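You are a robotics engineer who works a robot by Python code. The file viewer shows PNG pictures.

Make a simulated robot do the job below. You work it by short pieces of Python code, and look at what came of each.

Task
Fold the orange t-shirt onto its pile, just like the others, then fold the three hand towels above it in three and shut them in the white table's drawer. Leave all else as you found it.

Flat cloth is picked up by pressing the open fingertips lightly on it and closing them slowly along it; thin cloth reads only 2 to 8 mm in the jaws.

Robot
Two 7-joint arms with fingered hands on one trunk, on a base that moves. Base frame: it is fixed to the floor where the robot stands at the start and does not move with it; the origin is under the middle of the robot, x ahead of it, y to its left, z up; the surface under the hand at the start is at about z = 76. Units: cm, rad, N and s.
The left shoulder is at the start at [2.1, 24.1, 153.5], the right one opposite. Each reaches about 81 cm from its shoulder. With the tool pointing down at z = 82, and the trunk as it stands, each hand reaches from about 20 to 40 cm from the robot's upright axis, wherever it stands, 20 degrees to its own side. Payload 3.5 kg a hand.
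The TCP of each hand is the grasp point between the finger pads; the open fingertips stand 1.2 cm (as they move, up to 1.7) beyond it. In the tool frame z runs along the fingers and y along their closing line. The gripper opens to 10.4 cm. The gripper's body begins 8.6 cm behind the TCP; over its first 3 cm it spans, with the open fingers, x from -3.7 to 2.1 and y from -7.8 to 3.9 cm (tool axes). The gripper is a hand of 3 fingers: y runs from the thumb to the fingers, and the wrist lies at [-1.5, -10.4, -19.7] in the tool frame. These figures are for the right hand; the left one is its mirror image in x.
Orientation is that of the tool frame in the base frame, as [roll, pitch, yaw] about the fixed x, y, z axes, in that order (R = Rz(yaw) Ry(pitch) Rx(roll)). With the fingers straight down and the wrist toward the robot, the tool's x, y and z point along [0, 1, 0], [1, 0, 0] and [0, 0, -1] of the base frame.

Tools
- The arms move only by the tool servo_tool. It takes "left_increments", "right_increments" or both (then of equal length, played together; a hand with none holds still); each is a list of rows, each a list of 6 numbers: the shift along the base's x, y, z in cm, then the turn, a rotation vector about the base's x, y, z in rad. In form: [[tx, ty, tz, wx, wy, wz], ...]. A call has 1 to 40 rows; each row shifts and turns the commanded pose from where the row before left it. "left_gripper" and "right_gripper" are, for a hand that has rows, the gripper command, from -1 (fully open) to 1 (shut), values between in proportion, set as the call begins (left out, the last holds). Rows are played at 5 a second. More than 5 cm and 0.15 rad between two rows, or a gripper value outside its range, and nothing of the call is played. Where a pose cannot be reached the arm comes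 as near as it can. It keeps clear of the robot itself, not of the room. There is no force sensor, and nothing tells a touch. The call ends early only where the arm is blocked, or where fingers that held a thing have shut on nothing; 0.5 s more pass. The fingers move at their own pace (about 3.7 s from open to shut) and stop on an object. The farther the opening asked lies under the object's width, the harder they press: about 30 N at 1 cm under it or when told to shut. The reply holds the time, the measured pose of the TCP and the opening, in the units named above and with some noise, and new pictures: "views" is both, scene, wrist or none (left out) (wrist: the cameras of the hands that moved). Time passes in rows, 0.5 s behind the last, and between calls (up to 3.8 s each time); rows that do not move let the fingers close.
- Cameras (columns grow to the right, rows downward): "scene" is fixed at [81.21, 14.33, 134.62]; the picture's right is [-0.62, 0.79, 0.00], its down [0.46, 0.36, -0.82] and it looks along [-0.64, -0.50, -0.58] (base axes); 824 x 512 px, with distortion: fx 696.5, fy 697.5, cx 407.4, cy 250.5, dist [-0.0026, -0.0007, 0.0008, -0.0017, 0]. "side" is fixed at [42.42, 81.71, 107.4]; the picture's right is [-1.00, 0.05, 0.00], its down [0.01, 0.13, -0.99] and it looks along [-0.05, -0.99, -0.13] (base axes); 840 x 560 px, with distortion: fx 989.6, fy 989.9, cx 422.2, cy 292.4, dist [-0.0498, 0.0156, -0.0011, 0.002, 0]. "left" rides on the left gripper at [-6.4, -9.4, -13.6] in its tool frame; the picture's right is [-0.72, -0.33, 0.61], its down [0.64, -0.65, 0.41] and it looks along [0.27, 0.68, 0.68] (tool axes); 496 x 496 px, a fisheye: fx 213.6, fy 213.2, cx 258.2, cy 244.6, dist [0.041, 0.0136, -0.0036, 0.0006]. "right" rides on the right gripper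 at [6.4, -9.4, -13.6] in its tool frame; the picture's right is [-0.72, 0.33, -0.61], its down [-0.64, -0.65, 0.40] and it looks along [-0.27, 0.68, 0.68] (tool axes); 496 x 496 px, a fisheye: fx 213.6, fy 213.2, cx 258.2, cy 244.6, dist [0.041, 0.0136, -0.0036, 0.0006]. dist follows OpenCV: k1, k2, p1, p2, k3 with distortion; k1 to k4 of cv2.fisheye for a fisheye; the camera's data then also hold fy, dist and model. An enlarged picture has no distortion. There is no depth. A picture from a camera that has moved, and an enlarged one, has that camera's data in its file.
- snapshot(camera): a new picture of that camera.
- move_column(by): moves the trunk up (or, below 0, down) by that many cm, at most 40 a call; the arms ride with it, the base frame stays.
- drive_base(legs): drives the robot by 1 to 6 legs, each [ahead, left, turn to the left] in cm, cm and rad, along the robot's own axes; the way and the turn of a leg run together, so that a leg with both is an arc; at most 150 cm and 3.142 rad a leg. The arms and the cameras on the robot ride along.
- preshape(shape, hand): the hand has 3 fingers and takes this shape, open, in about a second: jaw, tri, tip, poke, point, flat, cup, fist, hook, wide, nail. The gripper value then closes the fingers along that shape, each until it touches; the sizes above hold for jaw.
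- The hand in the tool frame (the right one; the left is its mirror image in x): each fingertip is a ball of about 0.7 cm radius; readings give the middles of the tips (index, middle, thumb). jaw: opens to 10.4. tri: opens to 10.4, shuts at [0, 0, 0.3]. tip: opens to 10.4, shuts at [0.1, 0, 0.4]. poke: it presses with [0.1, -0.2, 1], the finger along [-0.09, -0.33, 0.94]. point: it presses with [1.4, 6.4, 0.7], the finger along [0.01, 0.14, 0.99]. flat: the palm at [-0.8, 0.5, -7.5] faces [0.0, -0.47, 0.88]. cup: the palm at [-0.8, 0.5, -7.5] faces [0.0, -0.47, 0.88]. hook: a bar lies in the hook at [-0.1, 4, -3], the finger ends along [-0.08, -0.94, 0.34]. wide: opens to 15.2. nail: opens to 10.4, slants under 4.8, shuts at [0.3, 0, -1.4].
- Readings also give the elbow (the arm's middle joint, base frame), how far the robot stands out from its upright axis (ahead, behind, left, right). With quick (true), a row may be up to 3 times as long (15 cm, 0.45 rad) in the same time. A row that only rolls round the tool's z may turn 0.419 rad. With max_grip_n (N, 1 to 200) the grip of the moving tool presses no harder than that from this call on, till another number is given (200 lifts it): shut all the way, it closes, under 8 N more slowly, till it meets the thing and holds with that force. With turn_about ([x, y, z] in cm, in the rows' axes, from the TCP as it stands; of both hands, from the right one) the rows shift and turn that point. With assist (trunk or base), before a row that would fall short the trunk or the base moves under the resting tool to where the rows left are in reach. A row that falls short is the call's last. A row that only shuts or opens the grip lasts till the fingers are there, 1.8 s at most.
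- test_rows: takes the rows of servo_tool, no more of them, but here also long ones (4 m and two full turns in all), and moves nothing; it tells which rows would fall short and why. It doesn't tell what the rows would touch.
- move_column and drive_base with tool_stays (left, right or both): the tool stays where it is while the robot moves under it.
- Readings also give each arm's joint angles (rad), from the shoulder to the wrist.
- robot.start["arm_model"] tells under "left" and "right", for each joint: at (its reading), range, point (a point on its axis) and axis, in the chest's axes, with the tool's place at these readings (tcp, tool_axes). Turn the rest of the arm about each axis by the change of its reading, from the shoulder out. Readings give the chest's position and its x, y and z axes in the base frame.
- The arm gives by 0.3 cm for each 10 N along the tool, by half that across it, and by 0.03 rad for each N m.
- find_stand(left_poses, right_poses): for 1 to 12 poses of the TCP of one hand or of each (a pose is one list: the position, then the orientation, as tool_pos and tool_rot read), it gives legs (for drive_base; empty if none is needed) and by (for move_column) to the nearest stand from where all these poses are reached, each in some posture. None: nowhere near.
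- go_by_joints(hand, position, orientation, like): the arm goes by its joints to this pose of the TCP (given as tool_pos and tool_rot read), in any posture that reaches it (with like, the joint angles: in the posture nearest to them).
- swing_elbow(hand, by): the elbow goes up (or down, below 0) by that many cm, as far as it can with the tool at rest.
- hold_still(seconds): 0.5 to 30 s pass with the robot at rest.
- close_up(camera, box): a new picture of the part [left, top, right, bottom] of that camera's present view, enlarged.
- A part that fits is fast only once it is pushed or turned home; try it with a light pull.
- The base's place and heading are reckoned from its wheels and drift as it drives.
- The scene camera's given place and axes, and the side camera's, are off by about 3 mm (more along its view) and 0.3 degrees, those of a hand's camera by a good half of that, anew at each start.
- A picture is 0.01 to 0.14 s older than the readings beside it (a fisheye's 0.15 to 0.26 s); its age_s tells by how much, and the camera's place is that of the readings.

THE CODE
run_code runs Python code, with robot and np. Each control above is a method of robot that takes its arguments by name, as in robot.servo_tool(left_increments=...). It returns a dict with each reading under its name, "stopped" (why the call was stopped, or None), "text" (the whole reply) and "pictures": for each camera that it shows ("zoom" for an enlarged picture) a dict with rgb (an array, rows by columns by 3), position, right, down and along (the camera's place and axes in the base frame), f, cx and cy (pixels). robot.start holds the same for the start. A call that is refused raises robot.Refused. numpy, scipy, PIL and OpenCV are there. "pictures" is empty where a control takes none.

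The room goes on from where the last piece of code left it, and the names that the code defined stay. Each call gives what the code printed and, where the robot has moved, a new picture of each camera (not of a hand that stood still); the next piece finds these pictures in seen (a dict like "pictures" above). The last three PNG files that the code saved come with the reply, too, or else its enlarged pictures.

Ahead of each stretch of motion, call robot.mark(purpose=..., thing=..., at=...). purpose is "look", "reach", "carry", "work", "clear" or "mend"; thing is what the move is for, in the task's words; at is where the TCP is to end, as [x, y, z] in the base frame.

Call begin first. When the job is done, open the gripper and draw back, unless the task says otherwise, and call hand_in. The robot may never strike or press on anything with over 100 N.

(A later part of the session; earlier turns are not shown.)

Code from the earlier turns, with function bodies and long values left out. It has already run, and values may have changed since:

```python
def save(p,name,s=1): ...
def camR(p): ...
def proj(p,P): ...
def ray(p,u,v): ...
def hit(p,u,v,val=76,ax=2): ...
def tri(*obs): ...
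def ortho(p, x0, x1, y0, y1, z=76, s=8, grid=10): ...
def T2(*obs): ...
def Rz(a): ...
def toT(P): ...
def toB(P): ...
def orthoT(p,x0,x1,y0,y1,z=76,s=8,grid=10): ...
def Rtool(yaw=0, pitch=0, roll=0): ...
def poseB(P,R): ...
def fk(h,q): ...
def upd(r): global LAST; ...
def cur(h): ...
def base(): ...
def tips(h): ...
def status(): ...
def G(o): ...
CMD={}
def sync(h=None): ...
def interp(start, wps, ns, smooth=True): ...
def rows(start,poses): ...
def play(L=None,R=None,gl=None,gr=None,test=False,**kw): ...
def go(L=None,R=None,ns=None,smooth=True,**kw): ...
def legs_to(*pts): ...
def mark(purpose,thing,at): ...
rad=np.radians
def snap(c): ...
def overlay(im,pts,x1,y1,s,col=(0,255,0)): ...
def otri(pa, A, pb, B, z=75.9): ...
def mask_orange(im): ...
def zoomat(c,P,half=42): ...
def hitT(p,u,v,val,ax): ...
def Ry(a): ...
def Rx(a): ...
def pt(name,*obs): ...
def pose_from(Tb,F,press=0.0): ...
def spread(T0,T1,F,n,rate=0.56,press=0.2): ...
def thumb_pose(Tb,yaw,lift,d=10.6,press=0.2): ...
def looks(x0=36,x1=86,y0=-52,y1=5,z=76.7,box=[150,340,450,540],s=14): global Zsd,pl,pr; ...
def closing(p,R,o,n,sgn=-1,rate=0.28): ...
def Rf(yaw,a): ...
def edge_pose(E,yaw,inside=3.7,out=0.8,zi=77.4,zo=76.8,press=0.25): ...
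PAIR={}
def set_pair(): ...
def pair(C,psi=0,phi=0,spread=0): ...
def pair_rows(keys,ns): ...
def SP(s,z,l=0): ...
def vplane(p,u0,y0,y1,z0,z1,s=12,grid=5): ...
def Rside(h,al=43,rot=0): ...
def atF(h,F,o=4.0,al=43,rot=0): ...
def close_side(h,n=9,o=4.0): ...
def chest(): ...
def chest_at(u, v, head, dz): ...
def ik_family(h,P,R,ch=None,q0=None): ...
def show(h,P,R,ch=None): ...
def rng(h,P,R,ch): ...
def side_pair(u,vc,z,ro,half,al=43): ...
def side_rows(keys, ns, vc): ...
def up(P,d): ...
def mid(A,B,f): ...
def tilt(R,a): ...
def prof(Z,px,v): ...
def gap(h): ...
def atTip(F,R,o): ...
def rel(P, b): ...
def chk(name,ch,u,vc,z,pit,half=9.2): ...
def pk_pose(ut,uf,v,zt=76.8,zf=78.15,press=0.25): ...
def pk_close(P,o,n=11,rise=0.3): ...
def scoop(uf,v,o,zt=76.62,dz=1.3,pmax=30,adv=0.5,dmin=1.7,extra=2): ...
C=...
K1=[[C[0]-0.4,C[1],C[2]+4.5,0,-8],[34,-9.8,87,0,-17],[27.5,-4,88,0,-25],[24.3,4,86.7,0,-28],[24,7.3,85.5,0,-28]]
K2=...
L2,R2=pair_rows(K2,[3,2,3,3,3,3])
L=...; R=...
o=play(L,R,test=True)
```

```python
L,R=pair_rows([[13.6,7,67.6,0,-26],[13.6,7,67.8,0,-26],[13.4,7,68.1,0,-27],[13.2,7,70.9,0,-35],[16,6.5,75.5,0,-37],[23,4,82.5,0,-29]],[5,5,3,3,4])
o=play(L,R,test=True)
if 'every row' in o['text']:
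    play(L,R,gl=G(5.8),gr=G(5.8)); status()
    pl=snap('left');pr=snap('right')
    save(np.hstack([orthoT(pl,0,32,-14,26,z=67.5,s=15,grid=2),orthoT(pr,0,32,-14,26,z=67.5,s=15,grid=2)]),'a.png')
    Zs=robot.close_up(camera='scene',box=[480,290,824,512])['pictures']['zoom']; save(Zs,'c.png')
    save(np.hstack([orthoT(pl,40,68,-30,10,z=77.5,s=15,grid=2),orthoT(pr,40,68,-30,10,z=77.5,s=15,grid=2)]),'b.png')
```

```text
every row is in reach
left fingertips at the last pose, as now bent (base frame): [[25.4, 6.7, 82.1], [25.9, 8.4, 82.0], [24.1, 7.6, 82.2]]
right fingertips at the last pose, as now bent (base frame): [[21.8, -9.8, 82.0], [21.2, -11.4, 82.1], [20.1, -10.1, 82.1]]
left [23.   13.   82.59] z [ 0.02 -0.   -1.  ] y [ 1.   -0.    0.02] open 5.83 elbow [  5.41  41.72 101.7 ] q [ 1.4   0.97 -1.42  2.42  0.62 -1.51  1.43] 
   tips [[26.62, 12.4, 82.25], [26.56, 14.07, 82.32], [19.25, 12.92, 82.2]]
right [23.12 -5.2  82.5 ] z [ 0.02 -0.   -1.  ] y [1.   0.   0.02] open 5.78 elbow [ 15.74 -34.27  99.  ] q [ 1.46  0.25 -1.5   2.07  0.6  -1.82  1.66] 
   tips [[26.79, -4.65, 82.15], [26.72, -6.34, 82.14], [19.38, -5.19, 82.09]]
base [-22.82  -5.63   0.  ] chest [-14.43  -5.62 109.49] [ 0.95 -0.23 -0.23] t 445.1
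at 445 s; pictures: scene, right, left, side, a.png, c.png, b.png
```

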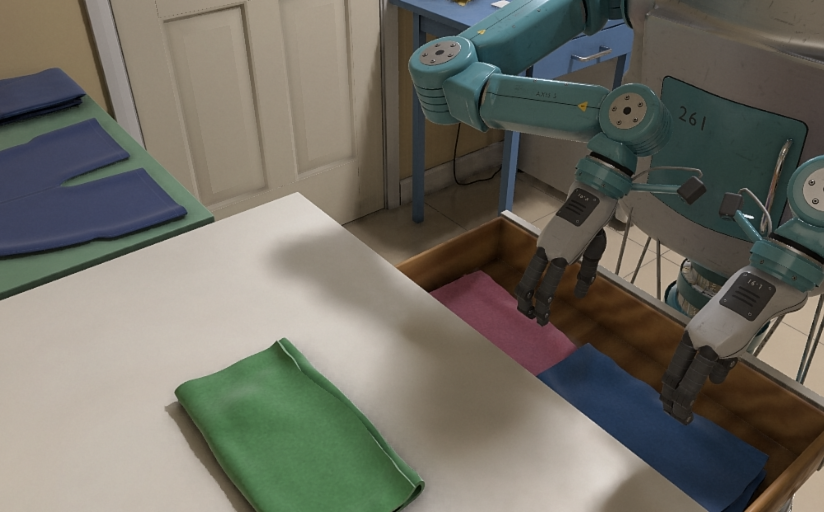

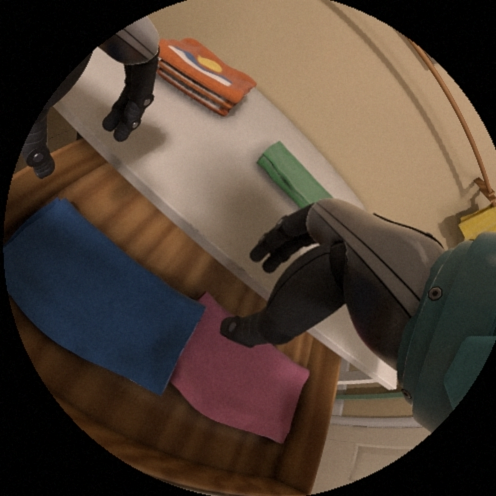

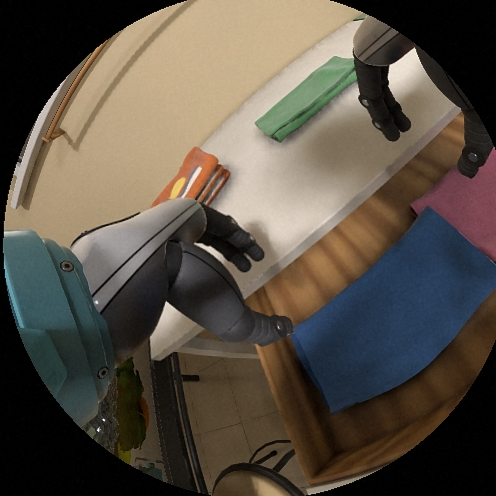

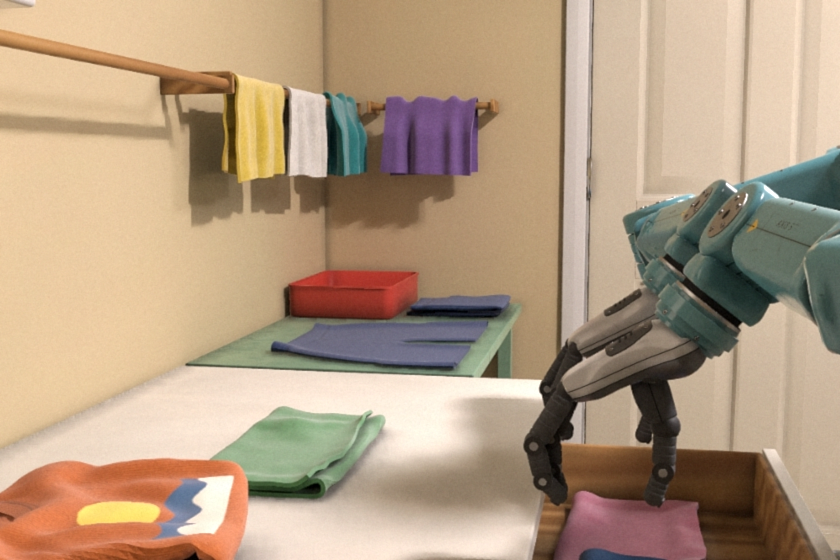

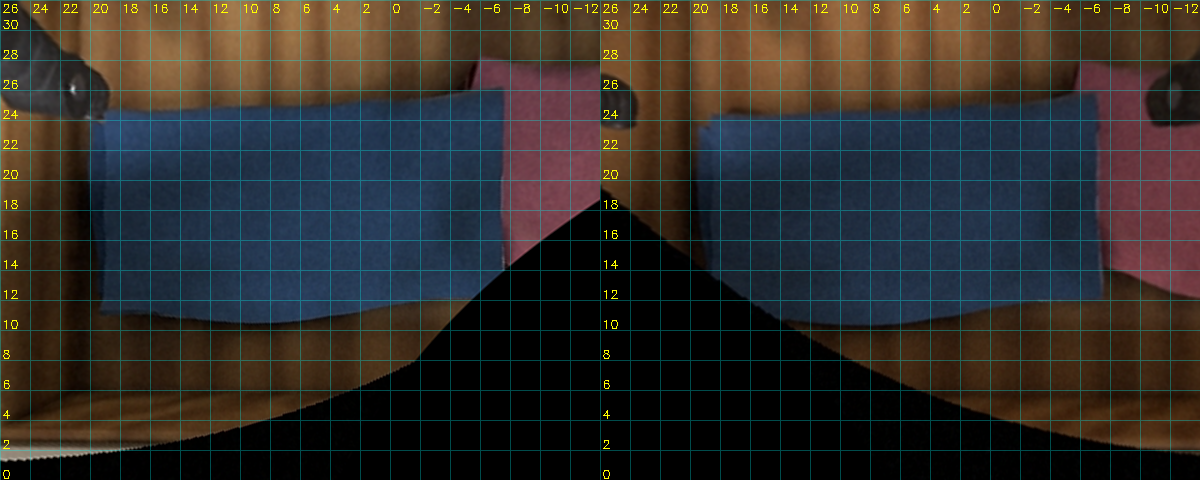

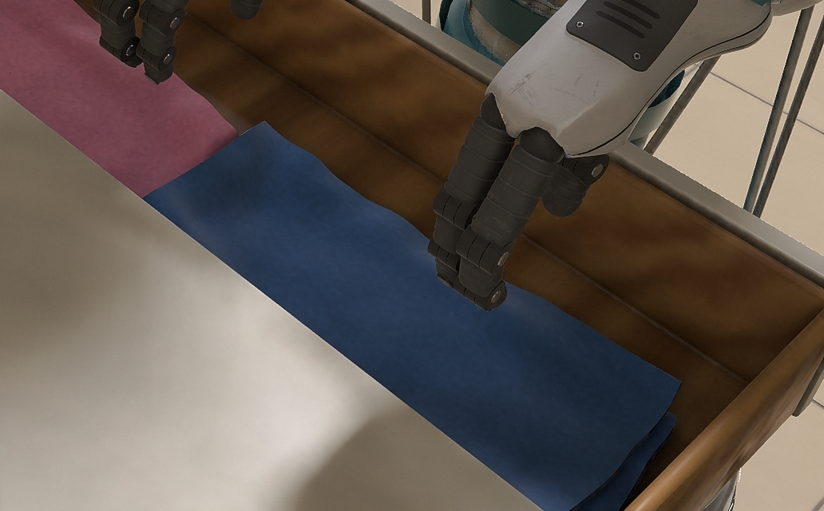

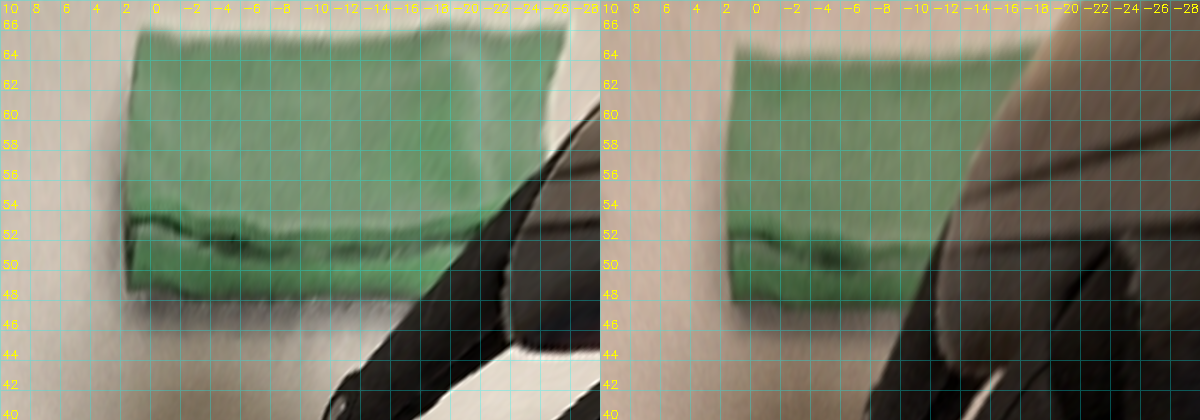

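```python
PL=pk_pose(47.1,53.2,-2.7); PR=pk_pose(47.1,53.2,-20.9)
Lw=[(PL[0]+[-11,5,7],Rtool(0,rad(7))),up(PL,[-0.8,0,3.2])]; Rw=[(PR[0]+[-11,5,7],Rtool(0,rad(7))),up(PR,[-0.8,0,3.2])]
o=go(Lw+[PL],Rw+[PR],[6,5,3],test=True)
if 'every row' in o['text']:
    mark('reach','green hand towel',(PL[0]+PR[0])/2)
    go(Lw,Rw,[6,5],gl=G(4.8),gr=G(4.8)); status()
    pl=snap('left');pr=snap('right')
    save(np.hstack([orthoT(pl,40,68,-30,8,z=77.0,s=16,grid=2),orthoT(pr,40,68,-30,8,z=77.0,s=16,grid=2)]),'b.png')
    Z1=robot.close_up(camera='side',box=[200,370,450,530])['pictures']['zoom']; save(Z1,'a.png')
```

```text
every row is in reach
left fingertips at the last pose, as now bent (base frame): [[51.4, -15.8, 78.1], [51.8, -14.2, 78.2], [44.6, -13.6, 76.5]]
right fingertips at the last pose, as now bent (base frame): [[47.4, -32.4, 78.0], [47.0, -34.0, 78.0], [40.4, -31.3, 76.4]]
left [49.26 -2.76 80.85] z [ 0.23  0.   -0.97] y [0.97 0.   0.23] open 4.79 elbow [ 16.51  19.9  100.5 ] q [ 1.51  0.14 -1.46  1.11  0.47 -1.07  1.21] 
   tips [[52.36, -3.33, 81.18], [52.36, -1.62, 81.16], [46.18, -2.71, 79.8]]
right [ 49.3  -20.98  80.77] z [ 0.23 -0.   -0.97] y [0.97 0.   0.23] open 4.79 elbow [ 14.14 -41.34 100.5 ] q [ 1.48  0.49 -1.43  1.34  0.52 -0.98  1.12] 
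   tips [[52.43, -20.42, 81.06], [52.37, -22.07, 81.14], [46.31, -21.05, 79.83]]
base [-22.92  -5.84   0.  ] chest [-14.45  -5.61 109.53] [ 0.95 -0.23 -0.23] t 447.7
at 448 s; pictures: scene, right, left, side, b.png, a.png
```

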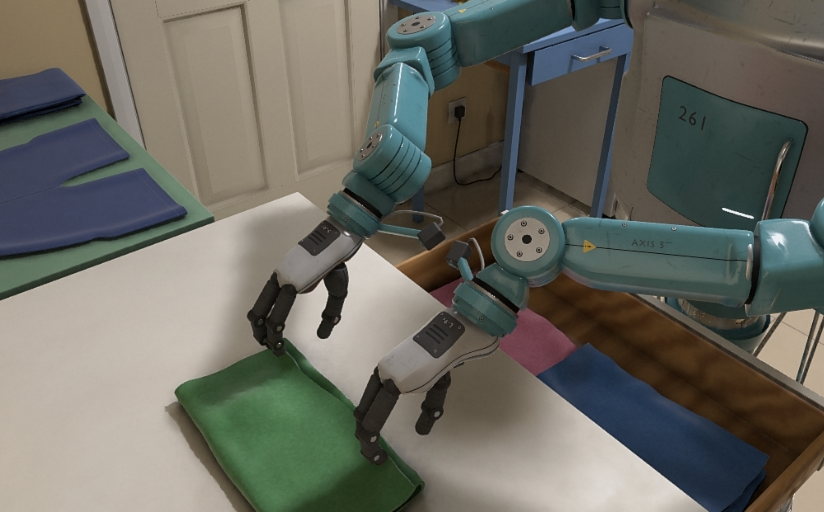

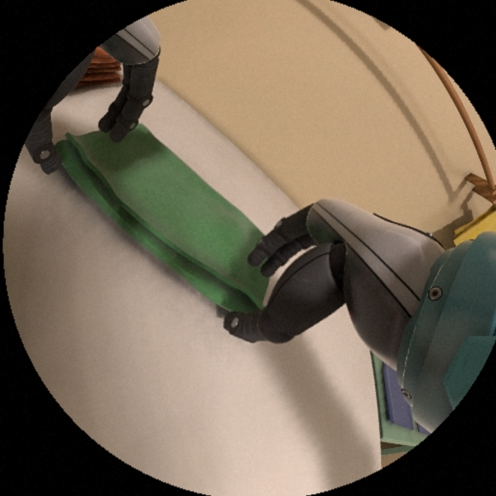

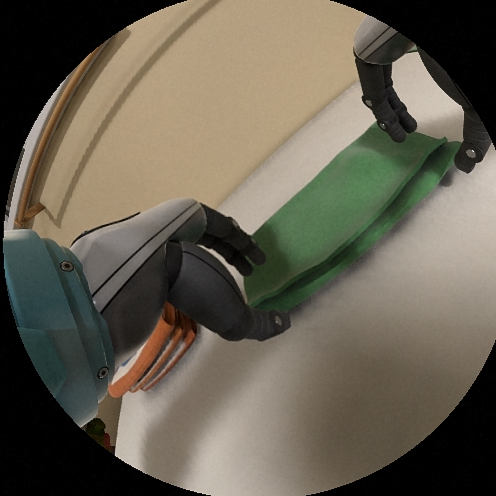

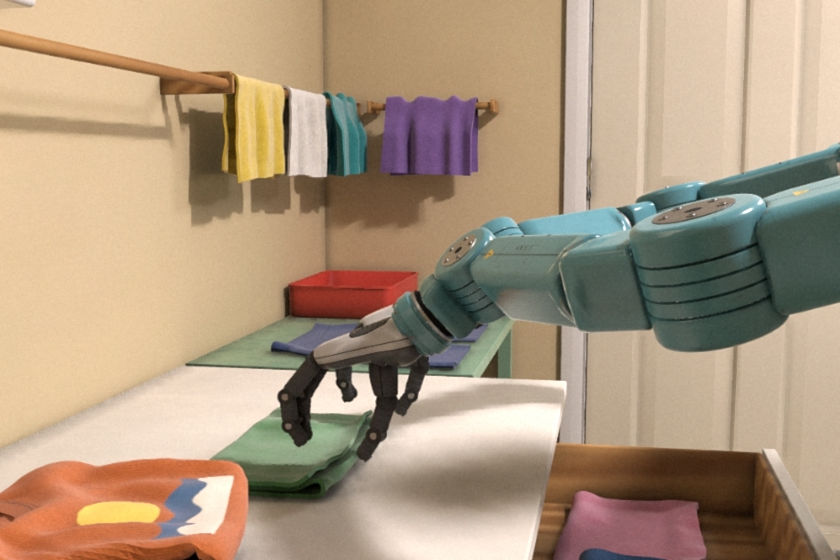

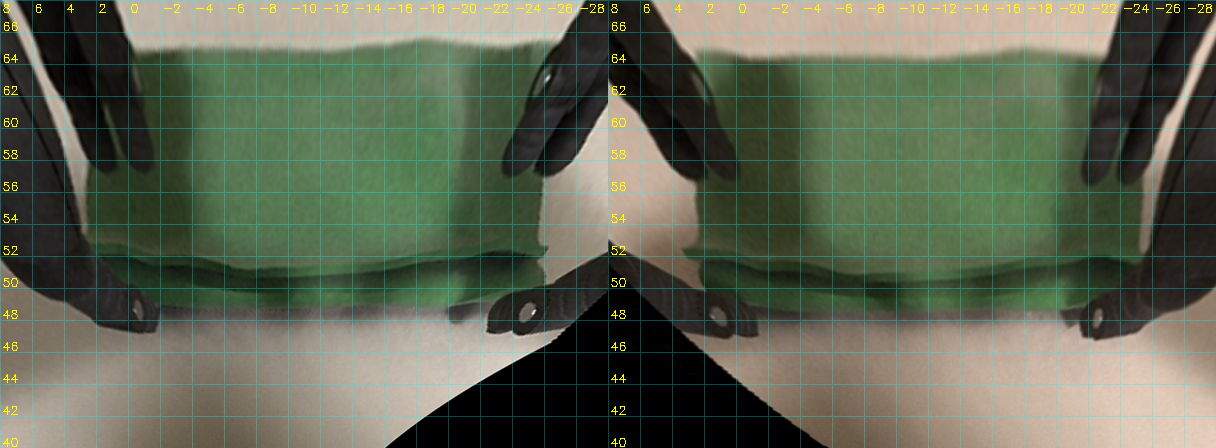

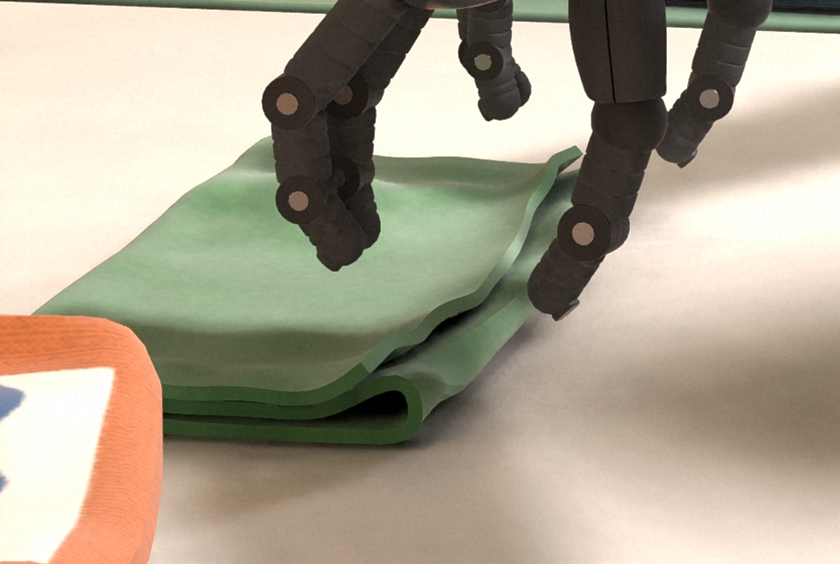

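```python
L=interp(CMD['left'],[PL],[4]); R=interp(CMD['right'],[PR],[4])
L2=scoop(53.2,-2.7,4.8,adv=0.3); R2=scoop(53.2,-20.9,4.8,adv=0.3)
o=play(L+L2,R+R2,test=True)
if 'every row' in o['text']:
    play(L,R); play(L2,R2,gl=1,gr=1); print('gaps',gap('left'),gap('right'))
    Z1=robot.close_up(camera='side',box=[200,370,450,530])['pictures']['zoom']; save(Z1,'a.png')
    set_pair(); C=PAIR['C']; print(C)
    mark('carry','green hand towel',(23,-18,80))
    L,R=pair_rows([[*C,0,0],[C[0]-0.6,C[1],C[2]+4.5,0,-8]],[4])
    play(L,R); print('gaps',gap('left'),gap('right')); status()
    a=zoomat('left',cur('right')[0]+[0,2,-1],45); b=zoomat('right',cur('left')[0]+[0,-2,-1],45)
    save(np.hstack([b['rgb'],a['rgb']]),'b.png')
    save(robot.close_up(camera='side',box=[200,370,450,530])['pictures']['zoom'],'c.png')
```

```text
every row is in reach
left fingertips at the last pose, as now bent (base frame): [[53.1, -16.3, 78.6], [53.5, -14.6, 78.6], [47.9, -14.4, 75.6]]
right fingertips at the last pose, as now bent (base frame): [[49.2, -32.8, 78.5], [48.8, -34.4, 78.5], [43.6, -32.2, 75.6]]
gaps 1.7 1.86
[ 52.58 -11.8   77.36]
gaps 1.57 1.77
left [51.97 -2.76 81.92] z [ 0.37  0.   -0.93] y [0.93 0.   0.37] open 0.0 elbow [ 16.43  19.37 100.  ] q [ 1.49  0.13 -1.48  1.06  0.29 -0.98  1.31] 
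   tips [[52.54, -3.29, 81.68], [52.68, -2.12, 81.72], [51.1, -2.93, 81.25]]
right [ 51.93 -20.94  81.81] z [ 0.37  0.   -0.93] y [ 0.93 -0.    0.37] open 0.0 elbow [ 14.15 -40.93 100.  ] q [ 1.46  0.47 -1.44  1.31  0.33 -0.89  1.24] 
   tips [[52.53, -20.35, 81.52], [52.54, -21.89, 81.49], [50.82, -20.9, 81.05]]
base [-22.92  -5.85   0.  ] chest [-14.42  -5.63 109.54] [ 0.95 -0.23 -0.23] t 453.4
at 454 s; pictures: scene, right, left, side, a.png, b.png, c.png
```

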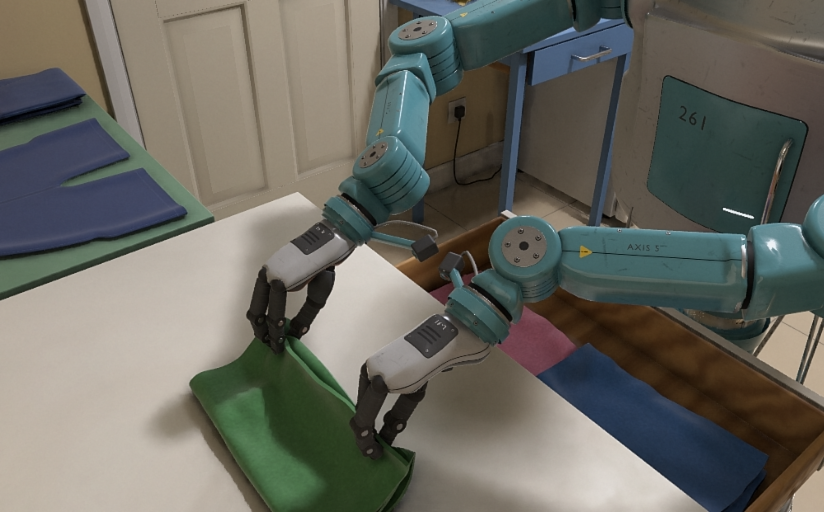

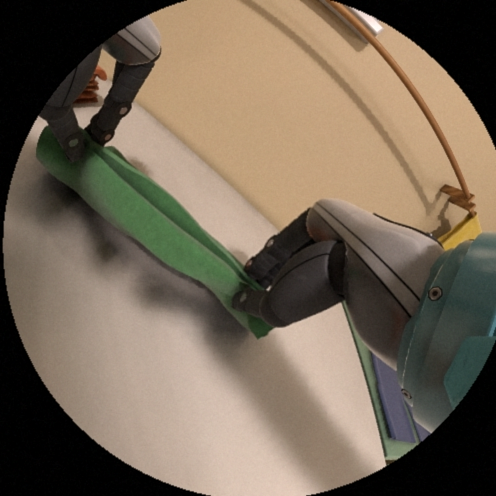

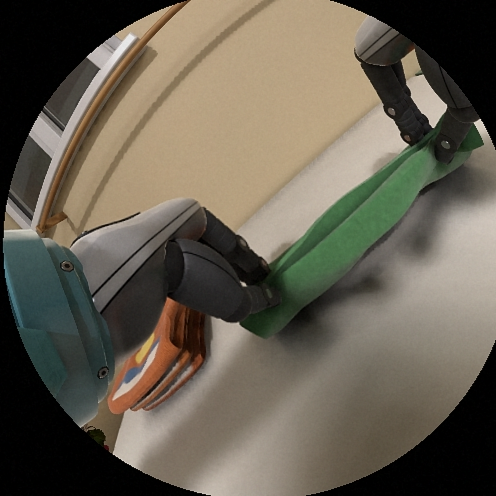

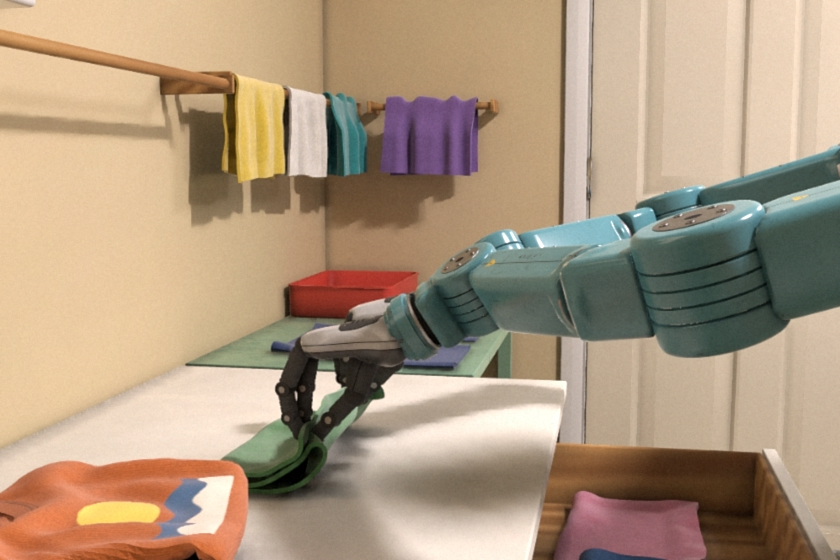

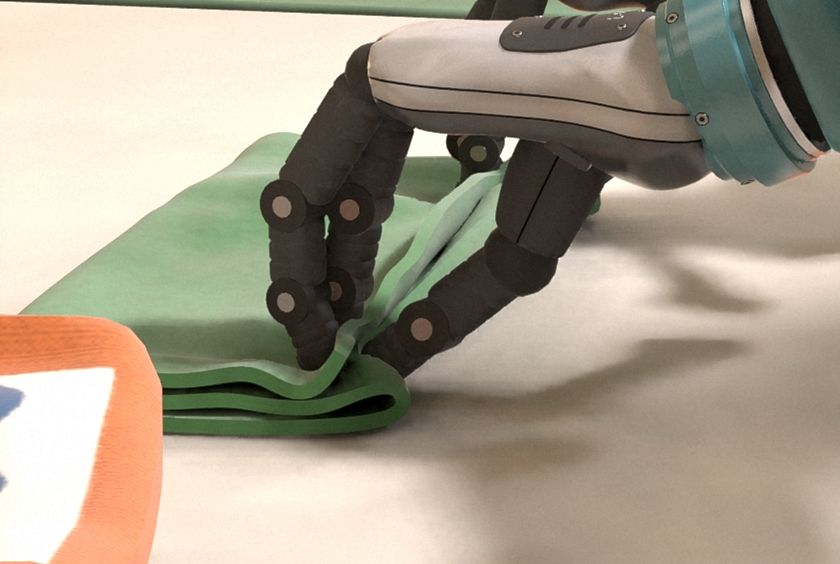

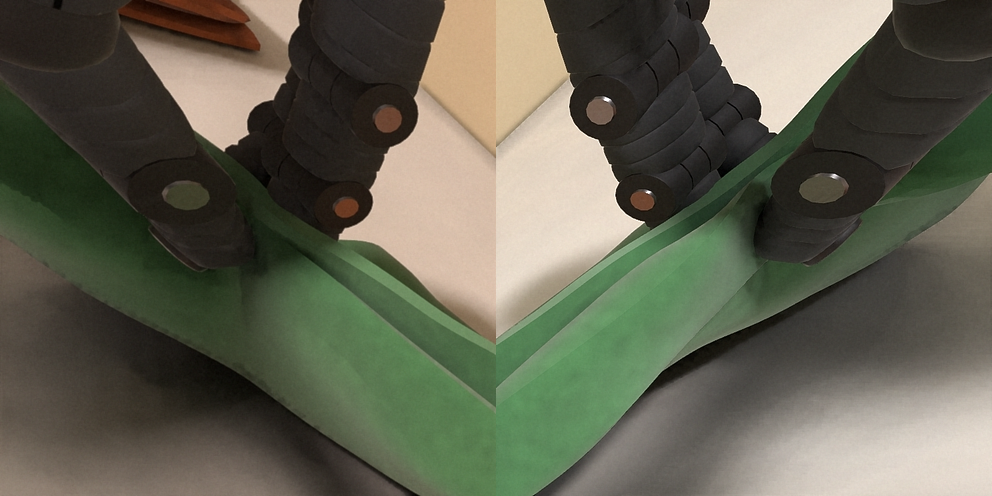

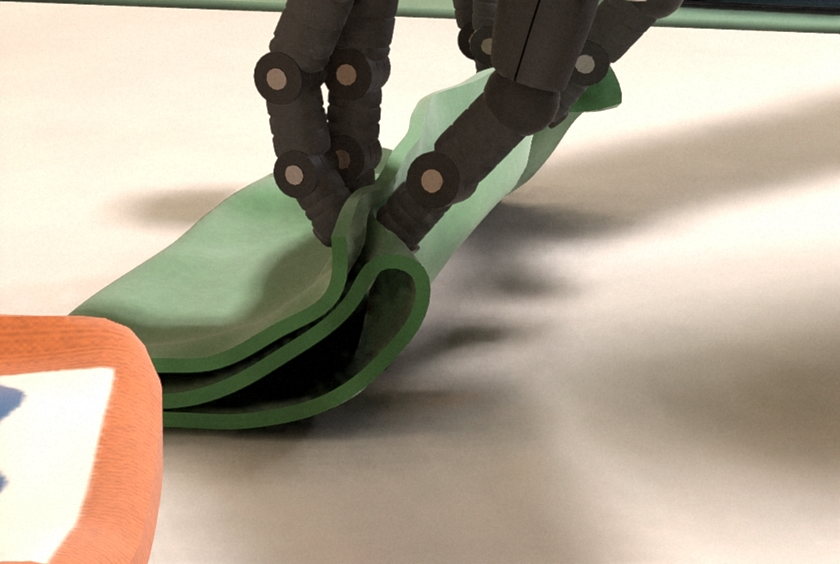

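```python
K1=[[C[0]-0.6,C[1],C[2]+4.5,0,-8],[47,-12.3,88,0,-15],[37,-14.5,91,0,-22],[28.5,-17,90,0,-29],[25,-17.7,87.5,0,-31]]
K2=[[25,-17.7,87.5,0,-31],[25,-17.7,83.5,0,-30],[24.7,-17.7,80.6,0,-30],[22,-17.7,78.8,0,-31],[18.2,-17.7,75.5,0,-33],[15.5,-17.7,72.2,0,-32],[14.6,-17.7,69.9,0,-30]]
L,R=pair_rows(K1,[3,4,4,3]); L2,R2=pair_rows(K2,[2,2,3,3,3,3])
o=play(L+L2,R+R2,test=True)
if 'every row' in o['text']:
    play(L,R); status(); print('gaps',gap('left'),gap('right'))
    pl=snap('left');pr=snap('right')
    save(np.hstack([orthoT(pl,0,32,-38,4,z=73.2,s=15,grid=2),orthoT(pr,0,32,-38,4,z=73.2,s=15,grid=2)]),'a.png')
    Zsd=robot.close_up(camera='side',box=[500,330,800,540])['pictures']['zoom']; save(Zsd,'b.png')
    a=zoomat('left',(24,-31,76),40); b=zoomat('right',(24,-31,76),50)
    save(np.hstack([a['rgb'],b['rgb']]),'c.png')
```

```text
every row is in reach
left fingertips at the last pose, as now bent (base frame): [[12.5, -12.5, 69.5], [12.8, -11.3, 69.6], [11.0, -11.7, 69.7]]
right fingertips at the last pose, as now bent (base frame): [[8.5, -29.1, 69.4], [8.1, -30.5, 69.4], [6.7, -29.1, 69.6]]
left [24.97 -8.69 87.54] z [-0.01  0.   -1.  ] y [ 1.   -0.   -0.01] open 0.0 elbow [ 17.49  20.55 104.9 ] q [ 1.66  0.17 -1.49  1.94  0.83 -1.77  1.67] 
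   tips [[25.3, -9.29, 87.11], [25.47, -7.97, 87.25], [23.9, -8.85, 87.26]]
right [ 24.99 -26.9   87.42] z [-0.02  0.   -1.  ] y [ 1.   -0.   -0.02] open 0.0 elbow [  4.63 -54.42 105.4 ] q [ 1.56  1.05 -1.37  2.36  0.87 -1.48  1.3 ] 
   tips [[25.34, -26.3, 87.04], [25.03, -28.01, 87.0], [23.49, -26.85, 87.02]]
base [-22.92  -5.85   0.  ] chest [-14.43  -5.64 109.55] [ 0.95 -0.23 -0.23] t 457.0
gaps 1.48 1.7
at 458 s; pictures: scene, right, left, side, a.png, b.png, c.png
```

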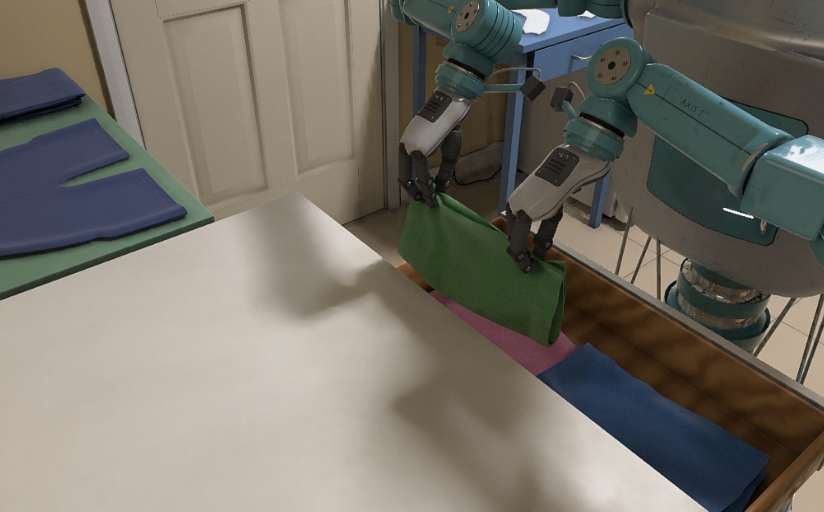

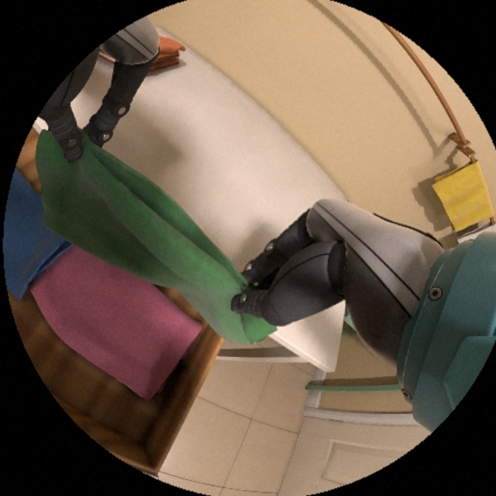

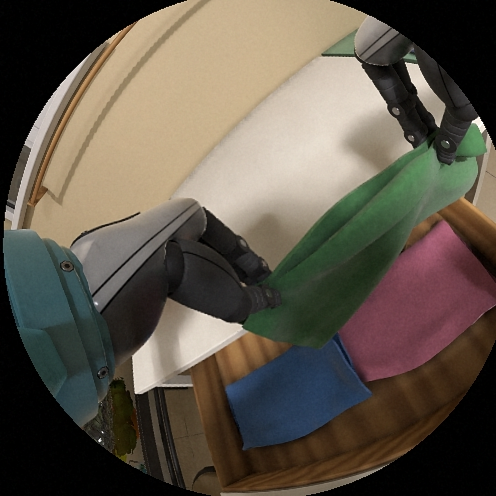

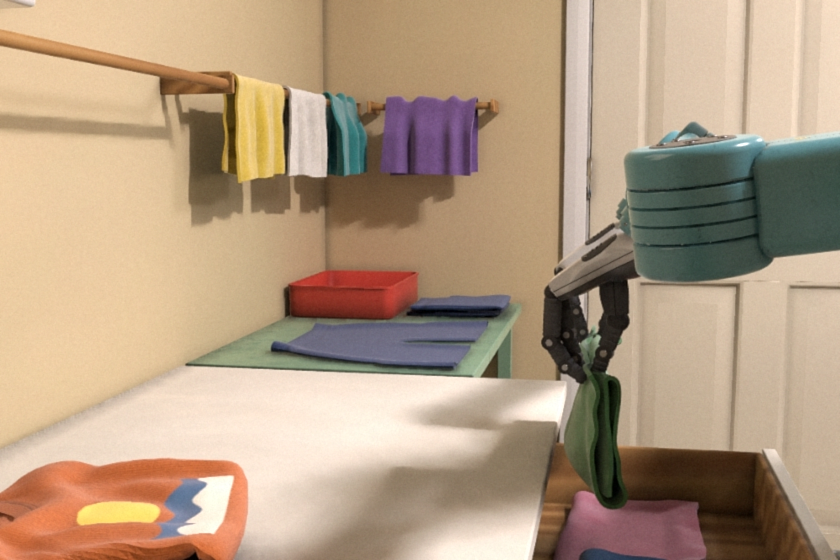

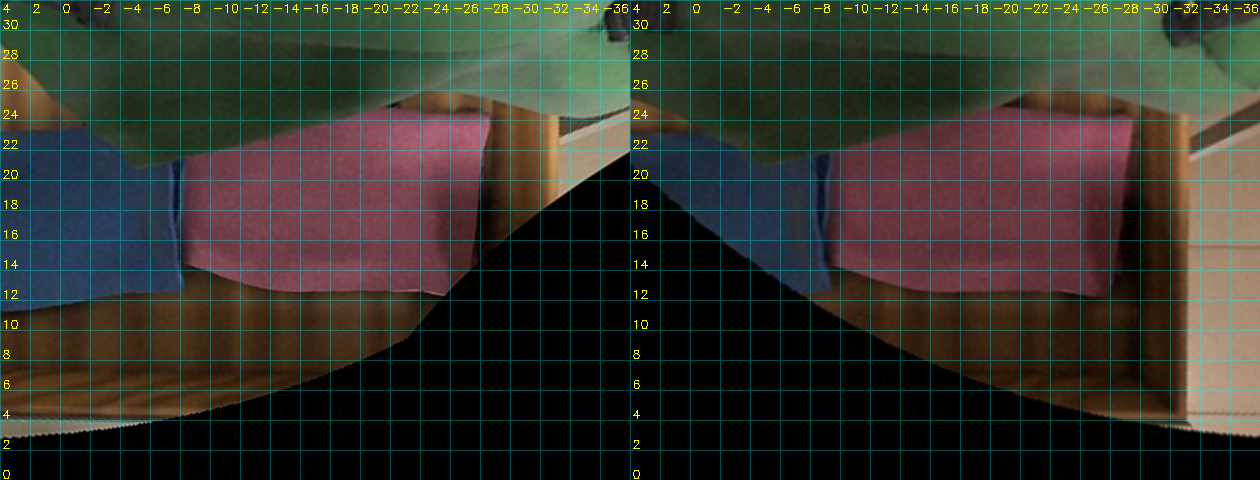

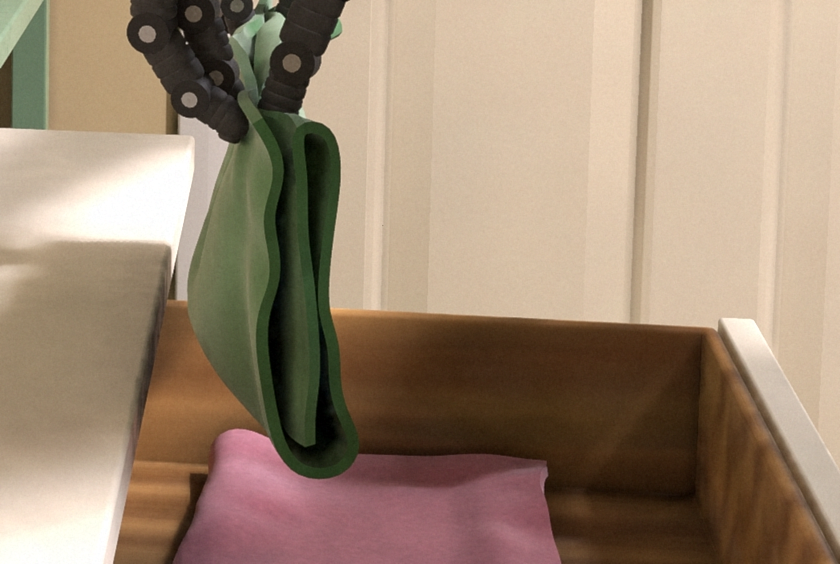

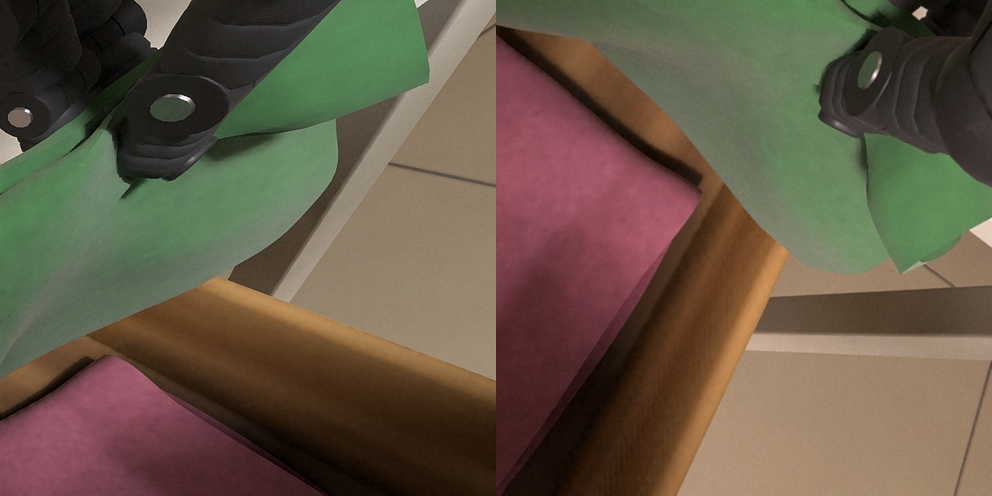

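```python
K2=[[25,-17.7,87.5,0,-31],[25.3,-16.9,84,0,-30],[24.2,-16.9,81.3,0,-30],[21.3,-16.9,79.1,0,-31],[17.9,-16.9,75.7,0,-33],[15.5,-16.9,72.3,0,-32],[14.7,-16.9,70.1,0,-30]]
L2,R2=pair_rows(K2,[2,3,3,3,3,3])
o=play(L2,R2,test=True)
if 'every row' in o['text']:
    mark('carry','green hand towel',(14.7,-16.9,70.1))
    play(L2,R2); status()
    pl=snap('left');pr=snap('right')
    save(np.hstack([orthoT(pl,0,32,-38,4,z=69.5,s=15,grid=2),orthoT(pr,0,32,-38,4,z=69.5,s=15,grid=2)]),'a.png')
    Zs=robot.close_up(camera='scene',box=[380,200,700,440])['pictures']['zoom']; save(Zs,'b.png')
    Zsd=robot.close_up(camera='side',box=[530,410,790,560])['pictures']['zoom']; save(Zsd,'c.png')
```

```text
every row is in reach
left fingertips at the last pose, as now bent (base frame): [[12.7, -11.7, 69.7], [13.1, -10.5, 69.8], [11.3, -10.9, 69.8]]
right fingertips at the last pose, as now bent (base frame): [[8.6, -28.3, 69.6], [8.0, -30.0, 69.6], [6.7, -28.4, 69.6]]
left [14.67 -7.89 70.12] z [-0.01  0.   -1.  ] y [ 1.    0.   -0.01] open 0.0 elbow [13.81 19.57 94.  ] q [ 1.32  0.13 -1.89  2.03  0.39 -1.76  1.98] 
   tips [[15.01, -8.49, 69.69], [15.17, -7.17, 69.84], [13.61, -8.06, 69.84]]
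right [ 14.66 -26.06  70.02] z [ 0. -0. -1.] y [ 1. -0.  0.] open 0.0 elbow [  0.49 -54.29  96.9 ] q [ 1.08  1.04 -1.71  2.44  0.07 -1.39  1.63] 
   tips [[15.02, -25.46, 69.65], [14.71, -27.17, 69.6], [13.17, -26.01, 69.59]]
base [-22.92  -5.85   0.  ] chest [-14.39  -5.64 109.41] [ 0.95 -0.23 -0.23] t 461.6
at 462 s; pictures: scene, right, left, side, a.png, b.png, c.png
```

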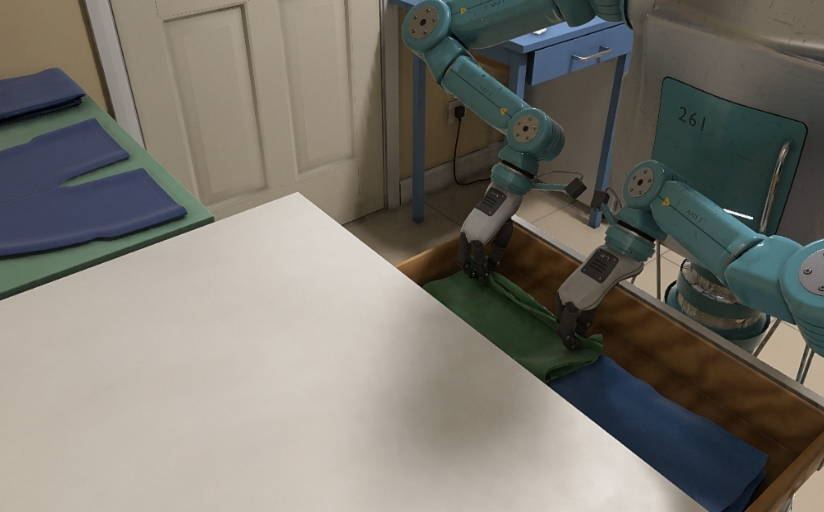

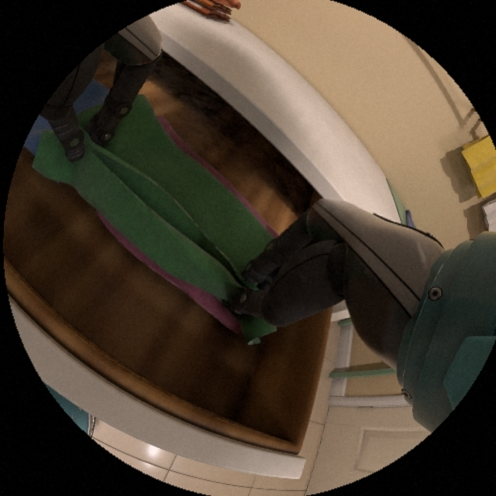

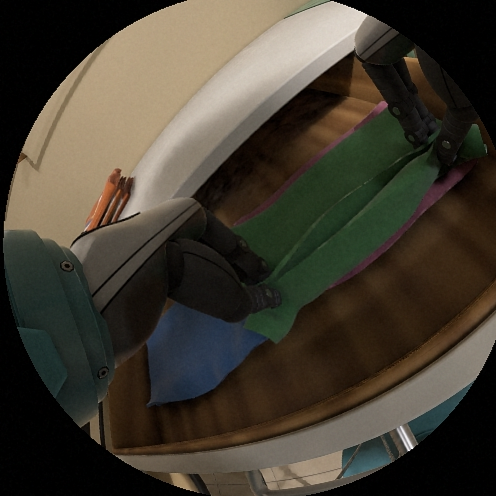

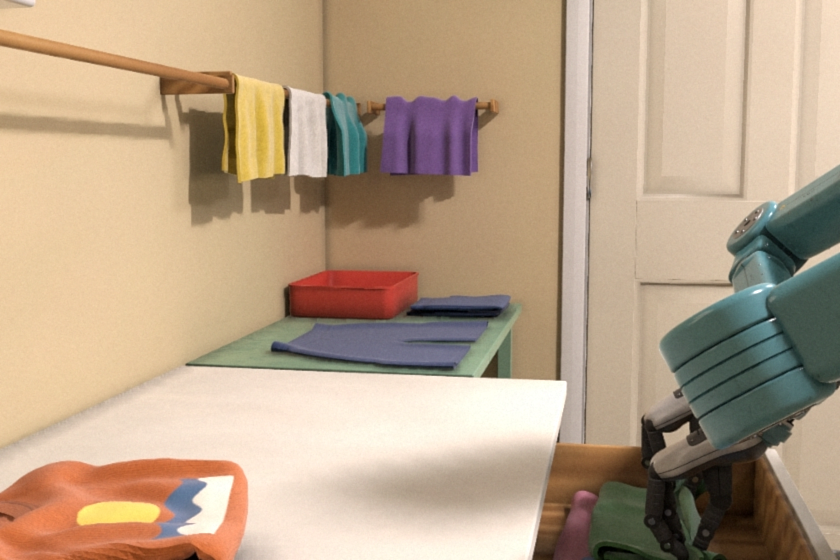

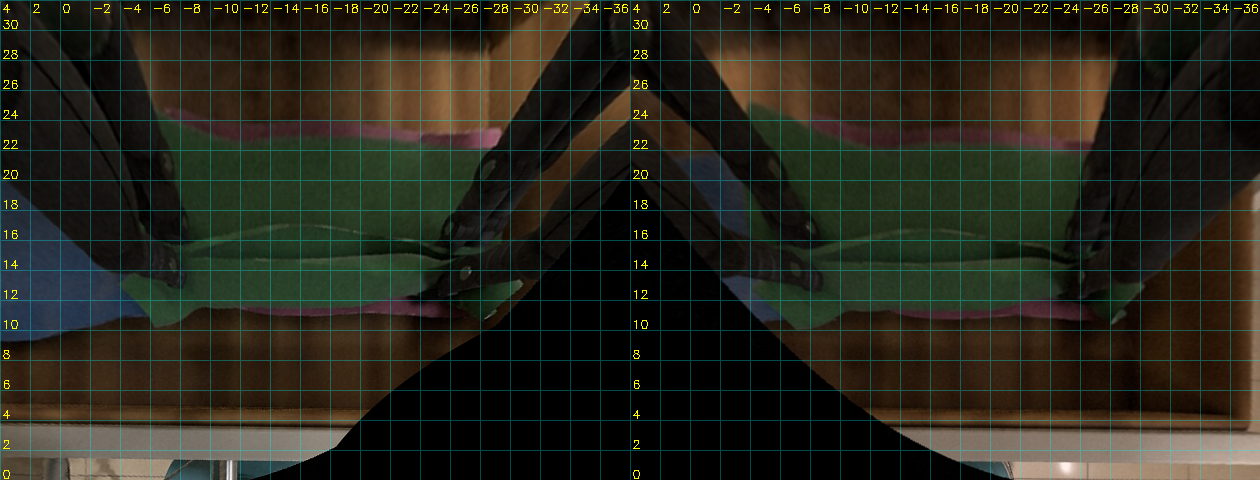

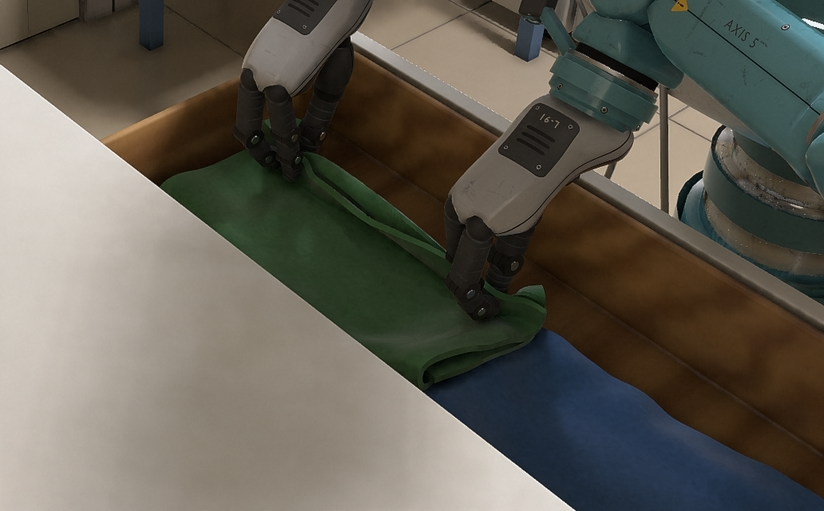

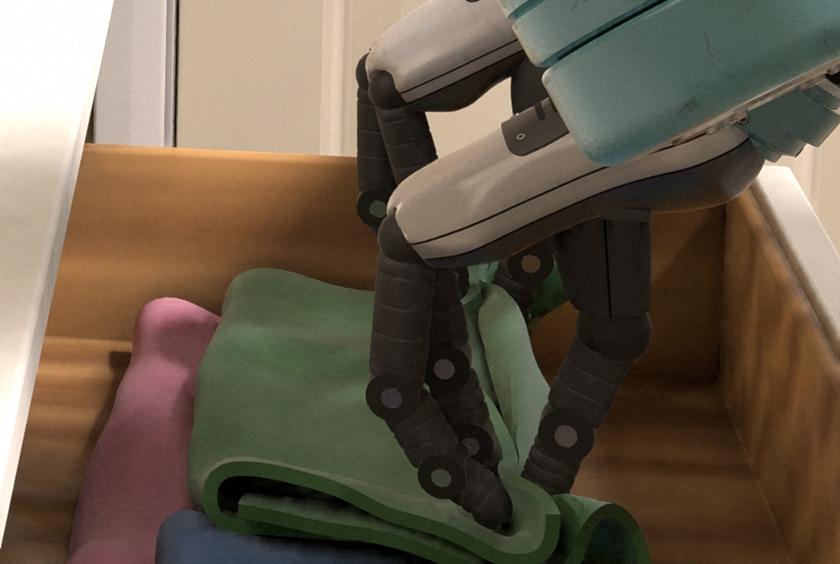

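```python
mark('clear','green hand towel',(14,-16.9,85))
L,R=pair_rows([[14.7,-16.9,70.1,0,-30],[13.7,-16.9,70.4,0,-32],[12.6,-16.9,71.0,0,-36],[13,-16.9,74,0,-41]],[4,3,3])
o=play(L,R,test=True)
if 'every row' in o['text']:
    play(L,R,gl=G(3.2),gr=G(3.2))
    upd(robot.move_column(by=11)); sync(); status()
    pl=snap('left');pr=snap('right')
    save(np.hstack([orthoT(pl,2,34,-36,6,z=69.5,s=15,grid=2),orthoT(pr,2,34,-36,6,z=69.5,s=15,grid=2)]),'a.png')
    Zs=robot.close_up(camera='scene',box=[380,200,700,440])['pictures']['zoom']; save(Zs,'b.png')
    Zsd=robot.close_up(camera='side',box=[530,410,790,560])['pictures']['zoom']; save(Zsd,'c.png')
```

```text
every row is in reach
left fingertips at the last pose, as now bent (base frame): [[10.9, -11.3, 73.6], [11.4, -10.1, 73.6], [9.6, -10.5, 73.9]]
right fingertips at the last pose, as now bent (base frame): [[6.9, -27.8, 73.5], [6.3, -29.5, 73.5], [5.0, -28.0, 73.8]]
left [13.   -7.86 84.97] z [-0.19  0.   -0.98] y [ 0.98  0.   -0.19] open 3.22 elbow [ 3.27 19.81 97.1 ] q [ 0.8   0.14 -1.25  1.99  0.27 -1.92  1.34] 
   tips [[15.29, -8.49, 84.13], [15.29, -6.64, 84.13], [10.62, -7.75, 85.1]]
right [ 13.03 -26.05  84.84] z [-0.19 -0.   -0.98] y [ 0.98 -0.   -0.19] open 3.35 elbow [ -6.29 -52.21 102.49] q [ 0.55  0.91 -0.9   2.39  0.48 -1.58  1.13] 
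   tips [[15.24, -25.42, 84.04], [15.24, -27.15, 84.03], [10.66, -26.08, 84.97]]
base [-22.91  -5.85   0.  ] chest [-18.17  -5.64 120.49] [ 0.96 -0.23 -0.13] t 466.1
at 466 s; pictures: scene, right, left, side, a.png, b.png, c.png
```

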